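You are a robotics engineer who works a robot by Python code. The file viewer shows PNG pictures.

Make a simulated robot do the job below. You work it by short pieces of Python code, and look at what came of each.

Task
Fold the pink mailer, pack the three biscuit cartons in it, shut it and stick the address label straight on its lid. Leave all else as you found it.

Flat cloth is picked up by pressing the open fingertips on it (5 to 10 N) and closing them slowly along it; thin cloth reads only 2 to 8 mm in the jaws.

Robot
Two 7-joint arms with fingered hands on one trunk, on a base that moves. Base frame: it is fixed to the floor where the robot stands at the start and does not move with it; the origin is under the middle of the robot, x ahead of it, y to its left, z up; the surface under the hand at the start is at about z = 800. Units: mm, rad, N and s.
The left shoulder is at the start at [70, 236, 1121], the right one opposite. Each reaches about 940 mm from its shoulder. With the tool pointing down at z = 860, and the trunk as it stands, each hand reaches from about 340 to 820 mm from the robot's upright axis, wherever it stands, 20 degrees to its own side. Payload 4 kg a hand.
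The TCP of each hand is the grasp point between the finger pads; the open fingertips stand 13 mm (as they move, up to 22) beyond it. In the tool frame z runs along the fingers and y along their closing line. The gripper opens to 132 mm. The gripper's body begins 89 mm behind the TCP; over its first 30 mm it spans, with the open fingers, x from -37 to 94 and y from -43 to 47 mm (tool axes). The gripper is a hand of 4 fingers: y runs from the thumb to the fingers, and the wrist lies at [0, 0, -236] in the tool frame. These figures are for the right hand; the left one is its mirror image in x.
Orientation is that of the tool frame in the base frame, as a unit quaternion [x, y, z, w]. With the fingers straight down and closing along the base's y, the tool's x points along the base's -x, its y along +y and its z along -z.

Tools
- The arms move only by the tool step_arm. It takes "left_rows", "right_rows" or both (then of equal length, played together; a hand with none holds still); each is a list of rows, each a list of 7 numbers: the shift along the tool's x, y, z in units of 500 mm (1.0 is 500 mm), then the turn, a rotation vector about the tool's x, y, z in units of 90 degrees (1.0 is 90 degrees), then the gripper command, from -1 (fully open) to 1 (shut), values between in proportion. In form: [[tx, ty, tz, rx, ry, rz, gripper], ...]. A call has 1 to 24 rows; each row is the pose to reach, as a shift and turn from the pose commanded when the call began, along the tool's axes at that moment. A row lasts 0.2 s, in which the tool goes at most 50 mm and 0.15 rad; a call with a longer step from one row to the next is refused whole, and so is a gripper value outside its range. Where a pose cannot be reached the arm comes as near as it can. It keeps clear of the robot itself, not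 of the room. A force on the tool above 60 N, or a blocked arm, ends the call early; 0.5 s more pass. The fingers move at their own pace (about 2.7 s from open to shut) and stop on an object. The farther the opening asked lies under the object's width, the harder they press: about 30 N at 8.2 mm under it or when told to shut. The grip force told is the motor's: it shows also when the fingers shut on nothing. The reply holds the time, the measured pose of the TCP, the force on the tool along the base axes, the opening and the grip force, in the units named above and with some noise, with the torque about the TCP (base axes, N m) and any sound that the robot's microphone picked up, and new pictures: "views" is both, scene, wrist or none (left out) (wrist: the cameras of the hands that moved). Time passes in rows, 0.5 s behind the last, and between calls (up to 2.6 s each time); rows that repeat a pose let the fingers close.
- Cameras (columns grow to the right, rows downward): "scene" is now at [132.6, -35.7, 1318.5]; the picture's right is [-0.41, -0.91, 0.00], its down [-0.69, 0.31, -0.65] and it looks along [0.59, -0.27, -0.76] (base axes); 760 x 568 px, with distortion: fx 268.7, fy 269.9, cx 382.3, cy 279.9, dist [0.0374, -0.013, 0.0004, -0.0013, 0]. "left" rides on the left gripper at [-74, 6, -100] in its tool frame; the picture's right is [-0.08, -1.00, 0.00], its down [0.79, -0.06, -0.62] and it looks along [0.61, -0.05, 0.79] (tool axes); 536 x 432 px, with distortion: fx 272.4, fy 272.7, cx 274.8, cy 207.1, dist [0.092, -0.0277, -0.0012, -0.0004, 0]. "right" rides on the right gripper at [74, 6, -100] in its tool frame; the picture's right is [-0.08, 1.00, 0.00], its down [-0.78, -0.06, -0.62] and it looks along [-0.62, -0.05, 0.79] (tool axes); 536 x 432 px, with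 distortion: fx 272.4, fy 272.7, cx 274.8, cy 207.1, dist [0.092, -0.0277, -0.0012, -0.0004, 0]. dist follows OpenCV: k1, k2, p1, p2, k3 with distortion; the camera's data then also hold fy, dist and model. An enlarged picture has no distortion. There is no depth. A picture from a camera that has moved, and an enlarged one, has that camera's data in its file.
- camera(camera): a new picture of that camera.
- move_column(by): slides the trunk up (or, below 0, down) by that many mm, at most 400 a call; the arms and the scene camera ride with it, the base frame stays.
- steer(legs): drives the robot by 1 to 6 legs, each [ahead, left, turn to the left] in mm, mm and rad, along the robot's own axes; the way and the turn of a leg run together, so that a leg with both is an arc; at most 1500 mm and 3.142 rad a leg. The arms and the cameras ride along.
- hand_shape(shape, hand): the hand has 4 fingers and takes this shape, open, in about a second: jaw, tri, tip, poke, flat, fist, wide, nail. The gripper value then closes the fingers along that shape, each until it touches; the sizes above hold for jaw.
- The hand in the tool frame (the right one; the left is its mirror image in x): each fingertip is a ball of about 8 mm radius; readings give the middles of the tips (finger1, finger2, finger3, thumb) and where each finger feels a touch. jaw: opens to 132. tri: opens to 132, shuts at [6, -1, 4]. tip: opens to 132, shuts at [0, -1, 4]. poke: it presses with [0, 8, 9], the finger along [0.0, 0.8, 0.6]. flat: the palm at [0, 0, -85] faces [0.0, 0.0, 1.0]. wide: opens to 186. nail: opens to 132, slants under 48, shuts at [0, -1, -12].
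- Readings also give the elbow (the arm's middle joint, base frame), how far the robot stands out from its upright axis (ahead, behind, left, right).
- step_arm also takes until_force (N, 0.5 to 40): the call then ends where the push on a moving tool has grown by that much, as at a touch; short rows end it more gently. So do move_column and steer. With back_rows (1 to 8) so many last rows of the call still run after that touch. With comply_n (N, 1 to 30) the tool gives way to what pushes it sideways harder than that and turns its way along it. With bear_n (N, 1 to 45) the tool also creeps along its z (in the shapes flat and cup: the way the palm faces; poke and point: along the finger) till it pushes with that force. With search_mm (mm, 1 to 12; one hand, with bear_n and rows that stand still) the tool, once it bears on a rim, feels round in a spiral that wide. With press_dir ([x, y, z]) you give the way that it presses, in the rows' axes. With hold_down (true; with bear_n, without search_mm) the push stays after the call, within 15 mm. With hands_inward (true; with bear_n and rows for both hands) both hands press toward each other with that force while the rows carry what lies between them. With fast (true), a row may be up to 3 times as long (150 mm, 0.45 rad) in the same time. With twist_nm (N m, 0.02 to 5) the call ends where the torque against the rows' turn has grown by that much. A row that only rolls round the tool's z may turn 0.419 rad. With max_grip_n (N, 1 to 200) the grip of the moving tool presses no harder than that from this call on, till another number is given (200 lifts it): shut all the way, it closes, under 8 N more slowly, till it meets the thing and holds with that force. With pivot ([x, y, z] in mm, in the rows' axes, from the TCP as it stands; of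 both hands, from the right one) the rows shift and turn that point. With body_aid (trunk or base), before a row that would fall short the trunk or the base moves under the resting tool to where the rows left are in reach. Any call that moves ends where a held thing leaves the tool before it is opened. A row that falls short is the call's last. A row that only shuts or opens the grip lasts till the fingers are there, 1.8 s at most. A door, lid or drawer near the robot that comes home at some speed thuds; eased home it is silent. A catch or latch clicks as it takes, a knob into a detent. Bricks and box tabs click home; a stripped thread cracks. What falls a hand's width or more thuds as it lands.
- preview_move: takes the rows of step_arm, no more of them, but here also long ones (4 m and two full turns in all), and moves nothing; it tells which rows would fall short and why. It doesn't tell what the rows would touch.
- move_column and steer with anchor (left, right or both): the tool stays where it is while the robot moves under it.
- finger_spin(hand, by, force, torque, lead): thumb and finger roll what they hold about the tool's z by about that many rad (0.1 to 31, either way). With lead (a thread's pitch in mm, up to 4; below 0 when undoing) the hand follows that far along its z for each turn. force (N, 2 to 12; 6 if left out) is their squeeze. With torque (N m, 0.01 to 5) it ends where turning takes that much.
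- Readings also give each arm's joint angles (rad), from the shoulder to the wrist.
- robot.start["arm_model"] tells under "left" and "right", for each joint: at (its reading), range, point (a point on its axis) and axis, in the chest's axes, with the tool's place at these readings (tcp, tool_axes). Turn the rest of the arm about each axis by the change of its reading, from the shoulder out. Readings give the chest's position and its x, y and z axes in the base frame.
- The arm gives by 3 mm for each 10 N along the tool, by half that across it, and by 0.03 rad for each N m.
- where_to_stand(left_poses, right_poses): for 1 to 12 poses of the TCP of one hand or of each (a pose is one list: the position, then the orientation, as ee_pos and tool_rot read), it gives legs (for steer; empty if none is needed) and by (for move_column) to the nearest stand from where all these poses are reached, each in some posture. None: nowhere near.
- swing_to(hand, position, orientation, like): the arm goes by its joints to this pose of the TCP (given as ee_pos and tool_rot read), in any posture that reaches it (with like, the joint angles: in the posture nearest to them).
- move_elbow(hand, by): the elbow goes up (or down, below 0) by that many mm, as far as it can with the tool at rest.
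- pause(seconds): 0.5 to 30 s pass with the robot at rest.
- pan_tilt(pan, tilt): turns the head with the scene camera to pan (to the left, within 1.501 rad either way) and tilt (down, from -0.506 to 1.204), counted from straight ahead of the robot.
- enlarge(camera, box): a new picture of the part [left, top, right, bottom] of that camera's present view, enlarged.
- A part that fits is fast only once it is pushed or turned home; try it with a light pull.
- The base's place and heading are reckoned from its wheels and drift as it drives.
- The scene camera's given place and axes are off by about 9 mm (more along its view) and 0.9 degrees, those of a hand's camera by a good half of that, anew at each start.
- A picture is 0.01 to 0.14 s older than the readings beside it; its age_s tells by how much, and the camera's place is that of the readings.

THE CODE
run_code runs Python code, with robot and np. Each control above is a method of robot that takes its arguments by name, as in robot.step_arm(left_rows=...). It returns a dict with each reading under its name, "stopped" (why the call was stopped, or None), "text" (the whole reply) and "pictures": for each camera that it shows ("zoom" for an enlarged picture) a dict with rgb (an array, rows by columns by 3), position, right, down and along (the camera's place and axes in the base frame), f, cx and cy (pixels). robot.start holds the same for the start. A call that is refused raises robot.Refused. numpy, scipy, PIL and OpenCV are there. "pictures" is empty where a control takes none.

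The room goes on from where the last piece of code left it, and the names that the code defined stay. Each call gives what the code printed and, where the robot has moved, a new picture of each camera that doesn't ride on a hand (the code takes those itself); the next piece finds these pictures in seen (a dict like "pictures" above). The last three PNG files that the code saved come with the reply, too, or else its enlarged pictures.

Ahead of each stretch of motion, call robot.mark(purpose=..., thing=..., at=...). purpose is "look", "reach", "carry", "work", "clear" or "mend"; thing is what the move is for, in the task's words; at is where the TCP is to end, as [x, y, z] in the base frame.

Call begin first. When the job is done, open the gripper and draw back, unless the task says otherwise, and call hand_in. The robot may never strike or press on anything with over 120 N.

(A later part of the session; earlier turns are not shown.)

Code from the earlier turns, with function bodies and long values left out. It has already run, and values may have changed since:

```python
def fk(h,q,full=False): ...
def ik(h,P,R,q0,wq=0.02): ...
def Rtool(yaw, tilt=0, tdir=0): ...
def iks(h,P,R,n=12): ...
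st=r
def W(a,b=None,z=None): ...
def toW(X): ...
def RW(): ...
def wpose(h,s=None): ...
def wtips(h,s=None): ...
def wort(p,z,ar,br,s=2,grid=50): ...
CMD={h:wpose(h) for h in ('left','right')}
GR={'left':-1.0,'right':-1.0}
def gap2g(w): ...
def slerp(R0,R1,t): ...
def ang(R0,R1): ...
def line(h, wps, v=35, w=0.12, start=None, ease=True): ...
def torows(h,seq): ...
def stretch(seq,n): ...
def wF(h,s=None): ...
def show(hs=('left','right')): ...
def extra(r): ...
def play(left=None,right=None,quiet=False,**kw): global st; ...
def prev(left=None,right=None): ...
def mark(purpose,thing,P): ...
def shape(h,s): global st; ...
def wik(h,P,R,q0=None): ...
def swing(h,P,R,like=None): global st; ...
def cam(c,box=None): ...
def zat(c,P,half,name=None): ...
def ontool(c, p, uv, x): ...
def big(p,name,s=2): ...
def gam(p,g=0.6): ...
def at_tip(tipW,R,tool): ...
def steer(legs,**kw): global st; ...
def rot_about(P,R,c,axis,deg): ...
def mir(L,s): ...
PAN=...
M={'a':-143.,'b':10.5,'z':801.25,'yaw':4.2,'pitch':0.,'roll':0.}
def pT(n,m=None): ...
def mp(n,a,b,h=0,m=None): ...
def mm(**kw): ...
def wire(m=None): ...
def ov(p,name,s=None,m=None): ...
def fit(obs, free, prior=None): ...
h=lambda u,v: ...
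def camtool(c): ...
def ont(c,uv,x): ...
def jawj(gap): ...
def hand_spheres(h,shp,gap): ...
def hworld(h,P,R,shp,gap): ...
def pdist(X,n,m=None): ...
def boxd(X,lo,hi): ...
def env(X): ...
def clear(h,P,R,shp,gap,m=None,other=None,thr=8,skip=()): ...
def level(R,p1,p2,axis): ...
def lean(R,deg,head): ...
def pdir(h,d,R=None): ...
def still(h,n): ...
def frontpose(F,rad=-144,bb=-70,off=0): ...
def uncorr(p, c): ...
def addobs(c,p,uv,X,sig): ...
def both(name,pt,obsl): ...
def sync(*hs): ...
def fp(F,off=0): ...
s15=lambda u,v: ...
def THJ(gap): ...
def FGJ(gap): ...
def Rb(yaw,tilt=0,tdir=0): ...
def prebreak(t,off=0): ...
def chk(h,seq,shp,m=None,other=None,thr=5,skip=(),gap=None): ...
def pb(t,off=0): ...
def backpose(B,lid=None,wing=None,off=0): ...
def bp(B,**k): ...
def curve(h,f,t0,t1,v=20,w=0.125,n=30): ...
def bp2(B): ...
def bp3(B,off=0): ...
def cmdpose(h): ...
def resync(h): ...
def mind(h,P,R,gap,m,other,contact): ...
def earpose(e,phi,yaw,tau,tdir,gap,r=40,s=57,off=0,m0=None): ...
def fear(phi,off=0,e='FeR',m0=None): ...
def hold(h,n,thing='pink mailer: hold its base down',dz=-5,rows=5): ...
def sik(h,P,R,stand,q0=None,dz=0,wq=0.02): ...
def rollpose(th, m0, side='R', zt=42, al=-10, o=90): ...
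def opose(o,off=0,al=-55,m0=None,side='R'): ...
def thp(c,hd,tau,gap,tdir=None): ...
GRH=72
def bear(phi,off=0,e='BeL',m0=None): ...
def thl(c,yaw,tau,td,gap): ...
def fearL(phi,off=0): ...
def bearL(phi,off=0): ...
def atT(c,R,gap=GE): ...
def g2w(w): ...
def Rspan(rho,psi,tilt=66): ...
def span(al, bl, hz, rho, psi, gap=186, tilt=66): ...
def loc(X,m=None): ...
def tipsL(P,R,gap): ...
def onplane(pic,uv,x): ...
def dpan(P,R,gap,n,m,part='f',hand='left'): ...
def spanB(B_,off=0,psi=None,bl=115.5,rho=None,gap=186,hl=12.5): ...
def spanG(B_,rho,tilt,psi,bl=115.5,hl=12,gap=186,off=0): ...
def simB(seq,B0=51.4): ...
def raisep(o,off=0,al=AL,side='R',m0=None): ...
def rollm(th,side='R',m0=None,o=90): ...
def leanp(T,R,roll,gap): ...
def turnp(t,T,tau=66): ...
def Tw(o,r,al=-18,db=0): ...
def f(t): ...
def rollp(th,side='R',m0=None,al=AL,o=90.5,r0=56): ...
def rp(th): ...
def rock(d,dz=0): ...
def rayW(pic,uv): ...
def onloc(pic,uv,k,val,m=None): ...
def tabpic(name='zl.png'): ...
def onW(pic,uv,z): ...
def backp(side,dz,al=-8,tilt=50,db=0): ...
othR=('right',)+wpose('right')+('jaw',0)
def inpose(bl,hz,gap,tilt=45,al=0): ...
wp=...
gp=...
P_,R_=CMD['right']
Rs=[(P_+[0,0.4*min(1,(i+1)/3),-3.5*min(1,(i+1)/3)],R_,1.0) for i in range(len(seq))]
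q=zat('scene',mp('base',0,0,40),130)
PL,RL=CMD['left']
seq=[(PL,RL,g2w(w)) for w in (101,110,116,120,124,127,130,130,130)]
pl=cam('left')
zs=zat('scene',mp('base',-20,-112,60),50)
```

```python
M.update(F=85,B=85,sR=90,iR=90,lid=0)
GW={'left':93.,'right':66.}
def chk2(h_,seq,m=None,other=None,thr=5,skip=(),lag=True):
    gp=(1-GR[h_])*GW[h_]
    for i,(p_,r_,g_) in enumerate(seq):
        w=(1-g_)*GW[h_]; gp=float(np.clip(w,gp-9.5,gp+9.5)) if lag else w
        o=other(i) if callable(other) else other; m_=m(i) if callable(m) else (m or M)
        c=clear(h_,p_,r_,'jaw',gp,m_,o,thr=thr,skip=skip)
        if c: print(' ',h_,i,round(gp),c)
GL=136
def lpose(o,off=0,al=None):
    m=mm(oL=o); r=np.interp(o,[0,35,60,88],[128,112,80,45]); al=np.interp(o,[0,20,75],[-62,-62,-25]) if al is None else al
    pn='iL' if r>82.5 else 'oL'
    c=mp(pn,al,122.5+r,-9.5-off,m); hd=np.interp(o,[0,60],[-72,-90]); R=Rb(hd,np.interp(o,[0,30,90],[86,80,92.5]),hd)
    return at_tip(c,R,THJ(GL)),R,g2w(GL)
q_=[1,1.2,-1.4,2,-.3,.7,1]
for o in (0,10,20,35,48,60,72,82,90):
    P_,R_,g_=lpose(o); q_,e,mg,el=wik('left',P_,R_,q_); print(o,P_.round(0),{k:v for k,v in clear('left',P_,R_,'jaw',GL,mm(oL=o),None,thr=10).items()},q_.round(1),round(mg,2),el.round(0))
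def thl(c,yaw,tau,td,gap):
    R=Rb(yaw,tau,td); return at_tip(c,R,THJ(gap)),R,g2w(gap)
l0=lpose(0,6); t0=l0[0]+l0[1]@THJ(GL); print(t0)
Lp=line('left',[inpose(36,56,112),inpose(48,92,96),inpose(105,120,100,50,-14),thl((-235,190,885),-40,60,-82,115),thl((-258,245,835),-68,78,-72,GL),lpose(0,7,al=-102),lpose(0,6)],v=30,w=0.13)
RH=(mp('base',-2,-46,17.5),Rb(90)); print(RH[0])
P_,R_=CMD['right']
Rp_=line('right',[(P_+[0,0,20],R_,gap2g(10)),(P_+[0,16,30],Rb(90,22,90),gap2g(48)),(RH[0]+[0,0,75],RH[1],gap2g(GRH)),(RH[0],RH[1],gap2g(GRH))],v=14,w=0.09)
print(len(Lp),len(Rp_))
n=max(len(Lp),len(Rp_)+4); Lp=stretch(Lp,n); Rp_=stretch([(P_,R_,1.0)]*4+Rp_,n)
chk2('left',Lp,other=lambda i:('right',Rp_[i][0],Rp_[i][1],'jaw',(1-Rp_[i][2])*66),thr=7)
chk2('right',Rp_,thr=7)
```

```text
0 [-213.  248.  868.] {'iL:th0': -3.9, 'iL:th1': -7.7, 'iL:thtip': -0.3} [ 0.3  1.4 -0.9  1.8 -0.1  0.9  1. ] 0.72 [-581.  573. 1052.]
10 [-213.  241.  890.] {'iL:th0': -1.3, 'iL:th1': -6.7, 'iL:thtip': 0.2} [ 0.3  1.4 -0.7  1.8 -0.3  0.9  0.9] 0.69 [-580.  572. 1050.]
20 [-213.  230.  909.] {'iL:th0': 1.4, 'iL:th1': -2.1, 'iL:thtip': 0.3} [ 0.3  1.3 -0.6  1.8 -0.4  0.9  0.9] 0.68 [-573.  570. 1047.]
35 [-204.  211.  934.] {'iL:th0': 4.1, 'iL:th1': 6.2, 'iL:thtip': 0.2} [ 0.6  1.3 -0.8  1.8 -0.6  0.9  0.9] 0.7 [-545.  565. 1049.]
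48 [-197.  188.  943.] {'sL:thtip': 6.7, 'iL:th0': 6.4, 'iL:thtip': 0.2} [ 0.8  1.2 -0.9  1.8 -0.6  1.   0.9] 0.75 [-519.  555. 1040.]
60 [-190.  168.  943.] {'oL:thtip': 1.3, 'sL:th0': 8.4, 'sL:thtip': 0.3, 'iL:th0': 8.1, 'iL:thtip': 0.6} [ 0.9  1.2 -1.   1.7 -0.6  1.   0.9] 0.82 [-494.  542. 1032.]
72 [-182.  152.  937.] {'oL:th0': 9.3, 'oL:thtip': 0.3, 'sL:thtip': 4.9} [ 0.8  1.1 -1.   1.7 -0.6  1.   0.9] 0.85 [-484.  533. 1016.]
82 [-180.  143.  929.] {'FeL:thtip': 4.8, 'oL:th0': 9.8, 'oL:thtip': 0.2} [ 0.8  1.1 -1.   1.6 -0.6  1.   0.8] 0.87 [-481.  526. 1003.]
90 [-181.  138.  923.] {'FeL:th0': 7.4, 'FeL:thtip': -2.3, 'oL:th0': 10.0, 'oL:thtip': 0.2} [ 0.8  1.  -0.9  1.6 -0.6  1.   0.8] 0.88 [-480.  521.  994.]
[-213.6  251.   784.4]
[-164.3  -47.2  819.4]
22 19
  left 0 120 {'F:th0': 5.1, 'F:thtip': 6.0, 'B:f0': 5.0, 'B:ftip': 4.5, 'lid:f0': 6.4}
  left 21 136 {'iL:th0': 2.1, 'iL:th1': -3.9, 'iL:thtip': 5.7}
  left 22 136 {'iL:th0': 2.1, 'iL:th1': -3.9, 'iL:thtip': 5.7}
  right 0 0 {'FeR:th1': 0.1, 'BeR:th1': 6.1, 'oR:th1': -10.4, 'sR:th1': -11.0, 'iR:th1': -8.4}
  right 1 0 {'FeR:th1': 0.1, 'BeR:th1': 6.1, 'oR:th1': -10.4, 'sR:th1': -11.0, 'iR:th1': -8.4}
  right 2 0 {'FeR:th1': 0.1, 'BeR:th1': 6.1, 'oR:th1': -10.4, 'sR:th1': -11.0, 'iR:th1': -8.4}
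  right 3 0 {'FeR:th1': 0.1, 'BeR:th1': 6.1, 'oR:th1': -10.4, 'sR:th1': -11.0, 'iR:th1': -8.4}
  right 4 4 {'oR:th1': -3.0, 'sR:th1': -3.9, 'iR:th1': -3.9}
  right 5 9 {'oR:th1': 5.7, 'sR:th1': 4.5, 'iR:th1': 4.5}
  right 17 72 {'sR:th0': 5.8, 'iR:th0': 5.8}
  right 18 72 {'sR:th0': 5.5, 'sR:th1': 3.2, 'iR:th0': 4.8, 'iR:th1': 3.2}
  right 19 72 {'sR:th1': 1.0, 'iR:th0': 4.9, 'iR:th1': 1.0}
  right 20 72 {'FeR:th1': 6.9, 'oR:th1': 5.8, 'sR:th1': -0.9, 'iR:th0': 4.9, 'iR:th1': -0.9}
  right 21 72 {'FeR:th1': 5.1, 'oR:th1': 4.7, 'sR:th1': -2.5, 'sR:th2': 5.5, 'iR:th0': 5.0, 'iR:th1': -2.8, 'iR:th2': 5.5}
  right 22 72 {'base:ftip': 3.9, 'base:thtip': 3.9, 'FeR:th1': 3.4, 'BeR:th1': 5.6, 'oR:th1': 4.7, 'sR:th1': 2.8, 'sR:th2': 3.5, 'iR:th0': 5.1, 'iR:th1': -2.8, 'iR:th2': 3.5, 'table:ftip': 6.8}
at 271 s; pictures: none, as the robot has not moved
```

```python
def lpose(o,off=0,al=None):
    m=mm(oL=o); r=np.interp(o,[0,35,60,88],[130,112,80,45]); al=np.interp(o,[0,20,75],[-62,-62,-25]) if al is None else al
    pn='iL' if r>82.5 else 'oL'; gp=np.interp(o,[10,50],[96,136])
    c=mp(pn,al,122.5+r,-9.5-off,m); hd=np.interp(o,[0,60],[-72,-90]); R=Rb(hd,np.interp(o,[0,30,90],[86,80,92.5]),hd)
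    return at_tip(c,R,THJ(gp)),R,g2w(gp)
for o in (0,10,20,35):
    P_,R_,g_=lpose(o); print(o,clear('left',P_,R_,'jaw',(1-g_)*93,mm(oL=o),None,thr=10))
Lp=line('left',[inpose(36,56,112),inpose(48,92,96),inpose(105,120,96,50,-14),thl((-235,190,885),-40,60,-82,96),thl((-258,247,835),-68,78,-72,96),lpose(0,8,al=-102),lpose(0,7)],v=30,w=0.13)
GRH=66
RH=(mp('base',0,-37,17.0),Rb(90)); print(RH[0])
P_,R_=CMD['right']
Rp_=line('right',[(P_+[0,0,20],R_,gap2g(10)),(P_+[0,20,30],Rb(90,22,90),gap2g(45)),(RH[0]+[0,0,75],RH[1],gap2g(GRH)),(RH[0],RH[1],gap2g(GRH))],v=14,w=0.09)
n=max(len(Lp),len(Rp_)+3); Lp=stretch(Lp,n); Rp_=stretch([(P_,R_,1.0)]*3+Rp_,n); print(n)
chk2('left',Lp,other=lambda i:('right',Rp_[i][0],Rp_[i][1],'jaw',(1-Rp_[i][2])*66),thr=5)
chk2('right',Rp_[6:],thr=5,lag=False)
prev(left=Lp,right=Rp_)
```

```text
0 {'iL:th0': 0.7, 'iL:th1': 0.0, 'iL:thtip': 0.3}
10 {'iL:th0': 2.8, 'iL:th1': 3.6, 'iL:thtip': 0.3}
20 {'iL:th0': 3.5, 'iL:th1': 5.4, 'iL:thtip': 0.3}
35 {'iL:th0': 5.0, 'iL:th1': 9.0, 'iL:thtip': 0.2}
[-162.   -38.3  818.8]
22
  left 0 120 {'B:f0': 5.0, 'B:ftip': 4.5}
  right 15 66 {'base:ftip': 3.4, 'base:thtip': 3.5}
every row is in reach
left fingertips at the last pose, as now bent (base frame): [[257.0, -100.0, 913.0], [280.0, -102.0, 913.0], [302.0, -105.0, 912.0], [281.0, -91.0, 766.0]]
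right fingertips at the last pose, as now bent (base frame): [[204.0, -373.0, 814.0], [229.0, -372.0, 810.0], [246.0, -390.0, 814.0], [225.0, -381.0, 818.0]]
at 273 s; pictures: scene
```

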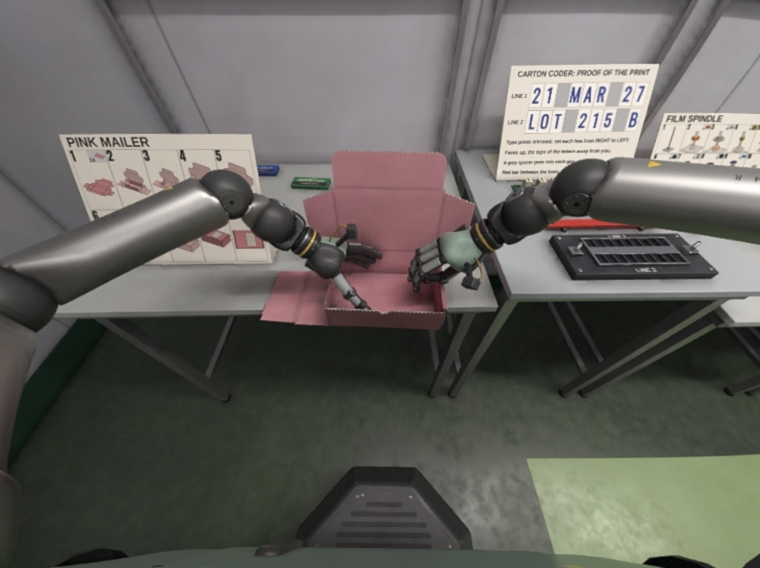

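```python
Lp=line('left',[inpose(36,56,112),inpose(48,92,96),inpose(105,120,96,50,-14),thl((-235,190,885),-40,60,-82,96),thl((-258,247,835),-68,78,-72,96),lpose(0,8,al=-102)],v=30,w=0.13)
n=max(len(Lp),len(Rp_)); Lp=stretch(Lp,n); Rp_=stretch(Rp_,n)
chk2('left',Lp,other=lambda i:('right',Rp_[i][0],Rp_[i][1],'jaw',(1-Rp_[i][2])*66),thr=4)
mark('reach','pink mailer: left hand to the left flap, right hand to the base',lpose(0,7)[0])
play(left=Lp,right=Rp_)
hold('right',26,dz=-8); show(['right'])
pl=cam('left'); ov(pl,'ovl.png')
q=zat('scene',mp('base',0,40,40),140); ov(q,'ovz.png')
```

```text
>> right_touch: [-, -, [-23.7, 42.9, 13.6], -] | left joints allow a turn about the tool's z of: [4.014, -1.92] | right joints allow a turn about the tool's z of: [1.571, -4.712]
left P [-251.1  256.8  838.9] err [ 2.4  2.4 -1.6] rerr 0.2 F [-0.9  0.3  0. ] gap 95.5 gf 0.1 q [0.749, 1.47, -1.497, 1.831, 0.22, 0.951, 1.023]
    tips [[-271.2, 241.5, 894.4], [-248.4, 247.9, 894.1], [-225.9, 255.0, 894.2], [-249.9, 256.4, 781.5]]
right P [-160.9  -37.3  817.6] err [ 1.1  1.  -1.2] rerr 0.1 F [-0.2  0.3  0.4] gap 65.5 gf 0.0 q [1.972, 0.168, -2.138, 1.623, -1.054, 0.37, 1.475]
    tips [[-182.5, 4.5, 813.0], [-159.7, 4.0, 811.9], [-135.5, 2.5, 811.7], [-162.6, -79.6, 813.8]]
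  >> left_mean force: [-0.29, -0.15, 0.25] | right_mean force: [-4.45, -0.88, 27.45] | right_still pressing with: 26 | right_touch: [[22.3, 41.8, 13.7], [0.5, 41.6, 14.6], [-22.5, 40.2, 13.9], [-0.1, -48.1, 13.2]] | right joints allow a turn about the tool's z of: [1.571, -4.712]
right P [-161.2  -36.3  816.6] err [-0.4  1.2 12. ] rerr 0.5 F [-4.3 -2.9 26.9] gap 64.5 gf 0.0 q [1.962, 0.169, -2.135, 1.613, -1.051, 0.365, 1.468]
    tips [[-183.0, 3.8, 812.5], [-159.8, 3.2, 812.2], [-137.0, 2.9, 812.1], [-163.0, -79.6, 813.6]]
at 280 s; pictures: scene, ovl.png, ovz.png
```

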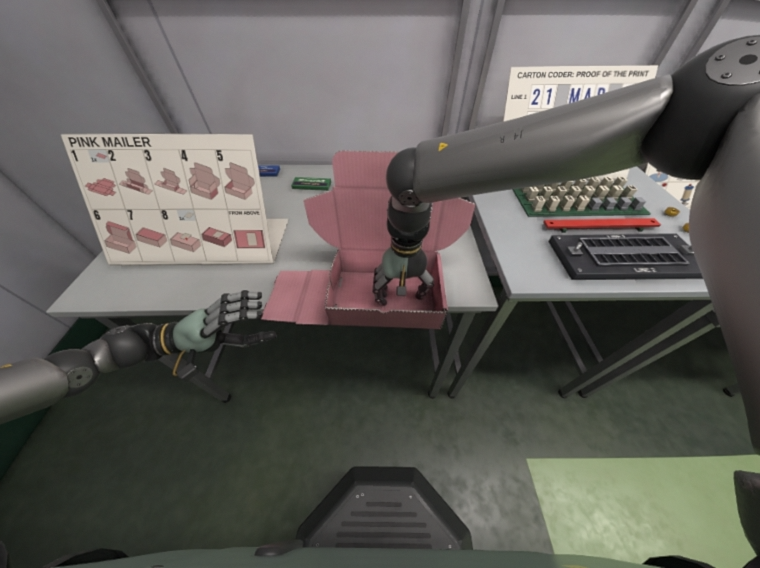

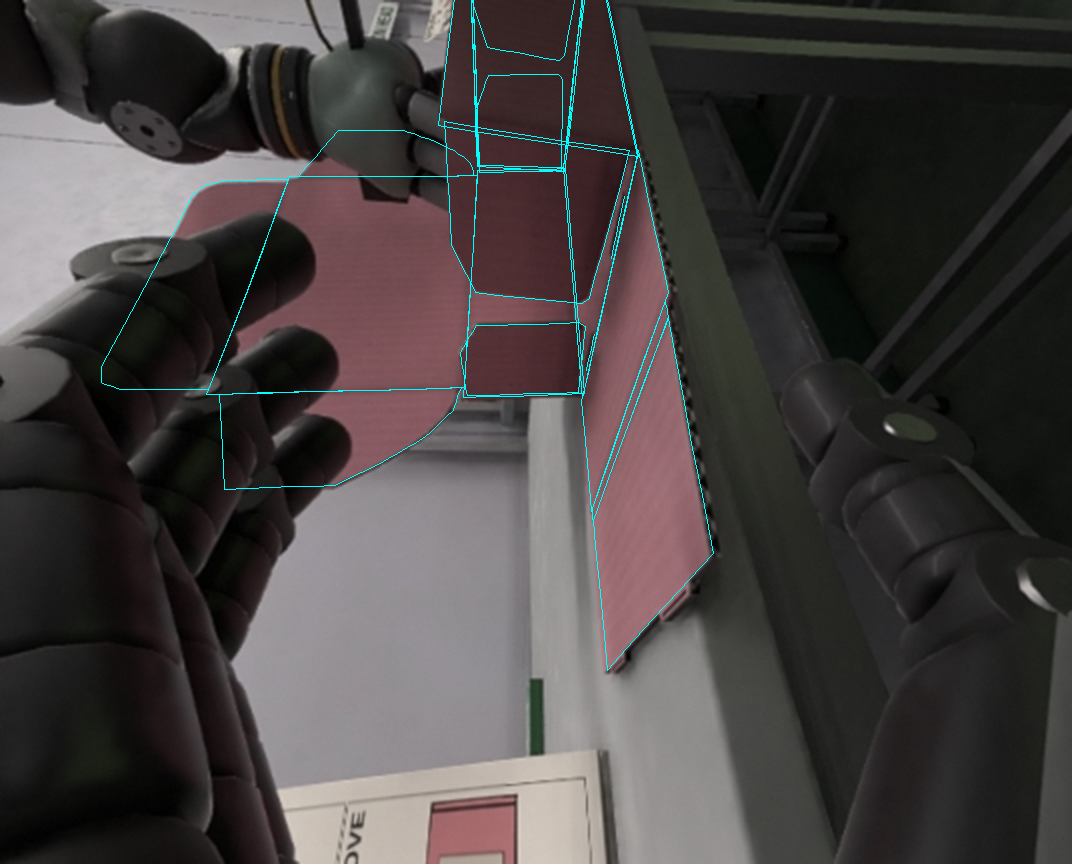

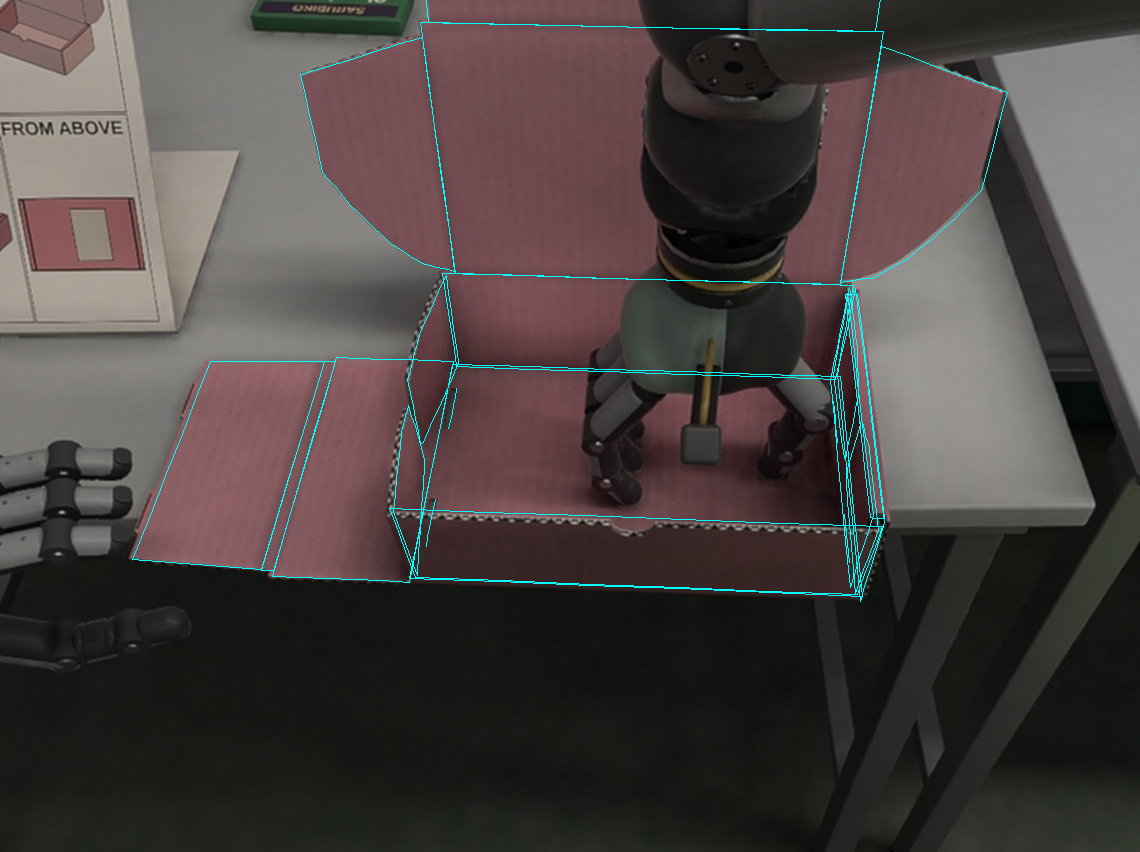

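```python
M.update(F=83.5,B=85.5)
othR=('right',)+wpose('right')+('jaw',GRH)
s1=line('left',[lpose(0,7,al=-70),lpose(0,4,al=-63)],v=18,ease=False)
s2=line('left',[lpose(o) for o in np.linspace(0,50,16)],v=14,w=0.08,start=s1[-1]); print(len(s1),len(s2))
mark('work','pink mailer: raise the left side wall',lpose(90)[0])
play(left=s1+s2)
pl=cam('left'); ov(pl,'ovl.png',m=mm(oL=50))
q=zat('scene',mp('base',0,60,50),140); ov(q,'ovz.png',m=mm(oL=50))
```

```text
3 11
  >> left_touch: [-, -, -, [0.3, -70.4, 9.2]] | right_still pressing with: 26 | right_touch: [[22.9, 40.9, 14.5], [0.2, 43.4, 13.5], [-22.4, 43.4, 14.1], [1.2, -48.7, 14.4]] | left joints allow a turn about the tool's z of: [4.363, -2.094]
left P [-196.4  183.5  944.4] err [-0.9 -1.1  1.4] rerr 0.3 F [0.2 1.1 0.2] gap 131.6 gf 0.0 q [1.141, 1.286, -1.422, 1.785, -0.262, 1.011, 1.054]
    tips [[-219.3, 170.8, 1019.6], [-196.4, 171.1, 1019.6], [-172.8, 172.7, 1019.6], [-197.0, 187.7, 867.7]]
at 284 s; pictures: scene, ovl.png, ovz.png
```

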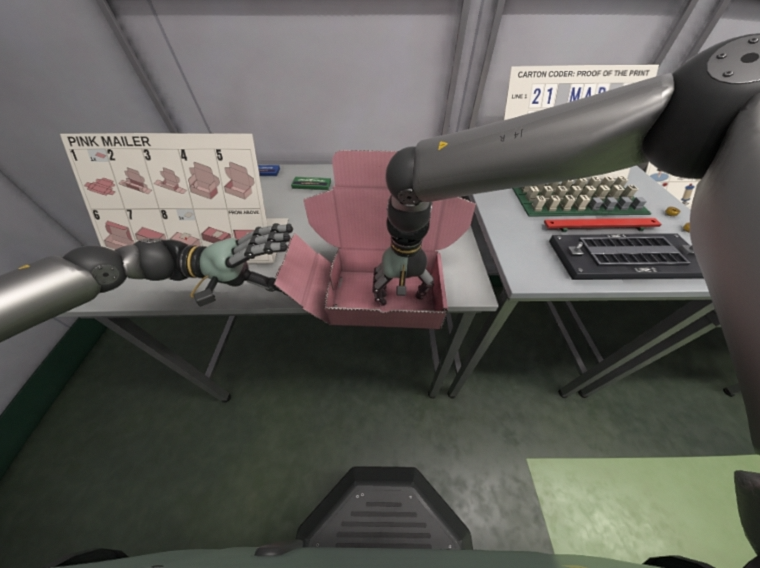

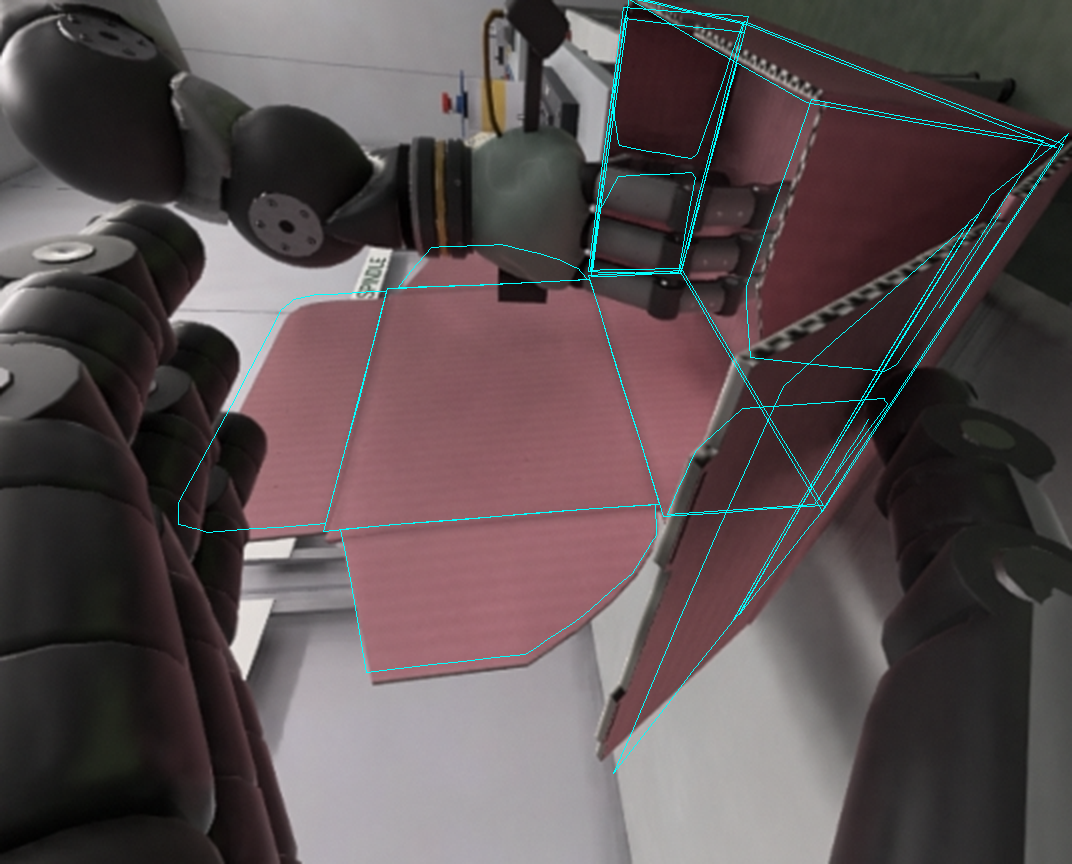

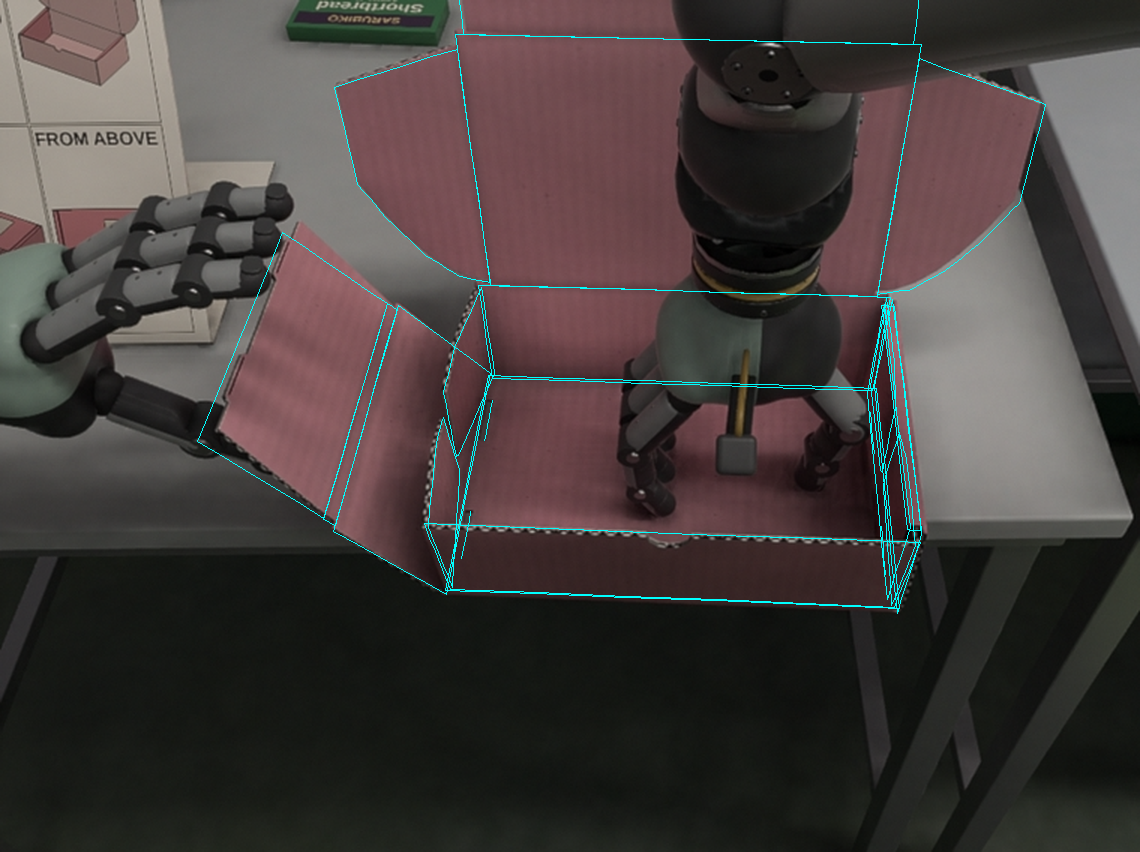

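```python
s2=line('left',[lpose(o) for o in np.linspace(52,90,14)],v=11,w=0.08); print(len(s2))
play(left=s2+[s2[-1]]*2)
pl=cam('left'); ov(pl,'ovl.png',m=mm(oL=90,sL=4,FeL=90,BeL=90))
q=zat('scene',mp('base',0,60,50),140); ov(q,'ovz.png',m=mm(oL=90,sL=4,FeL=90,BeL=90))
```

```text
7
  >> left_mean force: [1.33, 3.22, 1.64] | left_touch: [-, -, -, [-0.6, -75.6, 12.6]] | right_mean force: [-0.56, 2.1, 25.11] | right_still pressing with: 26 | right_touch: [[24.0, 40.9, 14.7], [2.4, 40.2, 14.2], [-22.5, 40.0, 14.1], [1.2, -41.9, 13.1]] | left joints allow a turn about the tool's z of: [4.712, -2.618]
left P [-181.2  138.5  925.8] err [-0.5  0.8  2.4] rerr 0.3 F [0.9 4.  1.9] gap 132.7 gf 0.1 q [1.011, 1.117, -1.375, 1.676, -0.127, 1.063, 1.073]
    tips [[-204.5, 138.5, 1001.9], [-181.7, 137.5, 1002.0], [-158.0, 137.8, 1001.9], [-181.1, 131.4, 852.2]]
at 286 s; pictures: scene, ovl.png, ovz.png
```

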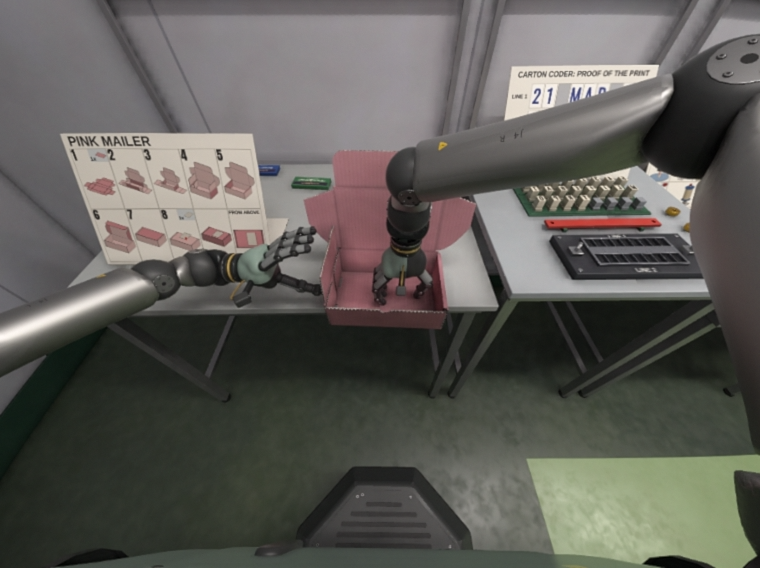

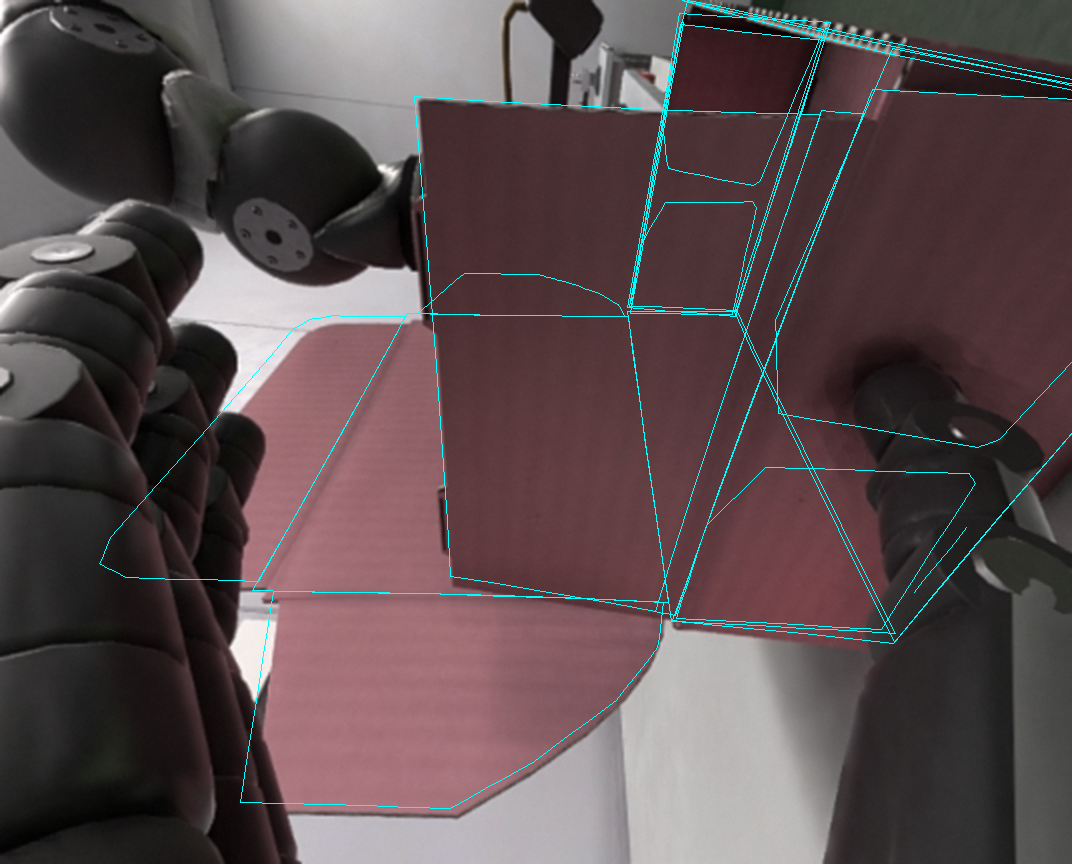

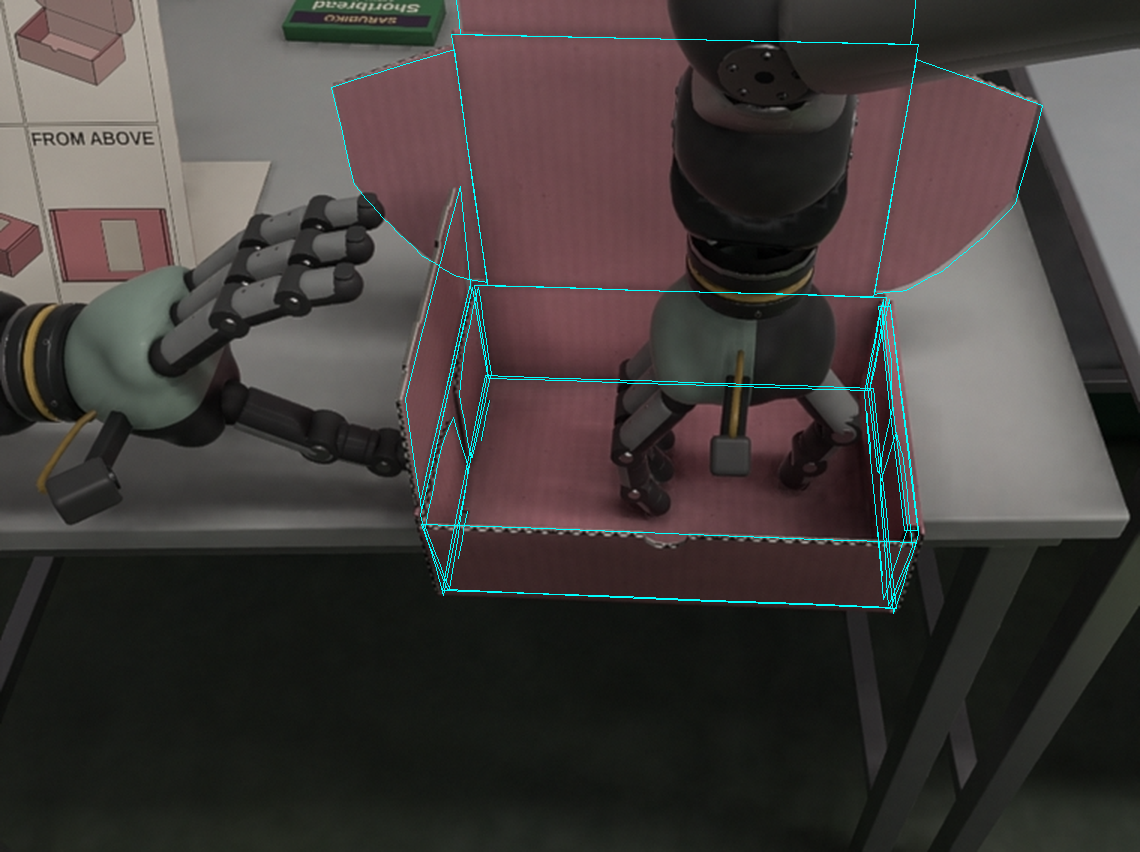

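```python
import inspect
M.update(oL=90,sL=4,iL=0,FeL=90,BeL=90)
print(PAN)
ps=cam('scene'); ov(ps,'s.png')
pl=cam('left'); ov(pl,'l.png')
pr=cam('right'); ov(pr,'r.png')
```

```text
{'base': (None, None, None, [(-78.5, -122.5), (78.5, -122.5), (78.5, 122.5), (-78.5, 122.5)]), 'F': ('base', (-78.5, 0), (0, 1), [(-78.5, -120), (-154.5, -120), (-154.5, 120), (-78.5, 120)]), 'B': ('base', (78.5, 0), (0, -1), [(78.5, -120), (154, -120), (154, 120), (78.5, 120)]), 'lid': ('B', (154, 0), (0, -1), [(154, -112.5), (309.5, -112.5), (309.5, 112.5), (154, 112.5)]), 'tuck': ('lid', (309.5, 0), (0, -1), [(309.5, -108.5), (360, -107), (374, -101), (379, -88), (379, 88), (374, 101), (360, 107), (309.5, 108.5)]), 'FeL': ('F', (0, 119.5), (1, 0), [(-82, 120), (-82, 191), (-85, 194.5), (-137, 194.5), (-149, 170), (-152.5, 120)]), 'BeL': ('B', (0, 119.5), (1, 0), [(82, 120), (82, 191), (85, 194.5), (137, 194.5), (149, 170), (152, 120)]), 'wL': ('lid', (0, 112.5), (1, 0), [(156, 112.5), (160, 130), (175, 148), (200, 166), (222, 178), (280, 178), (302, 112.5)]), 'oL': ('base', (0, 122.5), (1, 0), [(-81, 122.5), (-81, 198), (81, 198), (81, 122.5)]), 'sL': ('oL', (0, 197.5), (1, 0), [(-77.5, 198), (-77.5, 205), (77.5, 205), (77.5, 198)]), 'iL': ('sL', (0, 205), (1, 0), [(-77, 205), (-74, 278), (74, 278), (77, 205)]), 'FeR': ('F', (0, -119.5), (-1, 0), [(-82, -120), (-82, -191), (-85, -194.5), (-137, -194.5), (-149, -170), (-152.5, -120)]), 'BeR': ('B', (0, -119.5), (-1, 0), [(82, -120), (82, -191), (85, -194.5), (137, -194.5), (149, -170), (152, -120)]), 'wR': ('lid', (0, -112.5), (-1, 0), [(156, -112.5), (160, -130), (175, -148), (200, -166), (222, -178), (280, -178), (302, -112.5)]), 'oR': ('base', (0, -122.5), (-1, 0), [(-81, -122.5), (-81, -198), (81, -198), (81, -122.5)]), 'sR': ('oR', (0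, -197.5), (-1, 0), [(-77.5, -198), (-77.5, -205), (77.5, -205), (77.5, -198)]), 'iR': ('sR', (0, -205), (-1, 0), [(-77, -205), (-74, -278), (74, -278), (77, -205)])}
at 286 s; pictures: s.png, l.png, r.png
```

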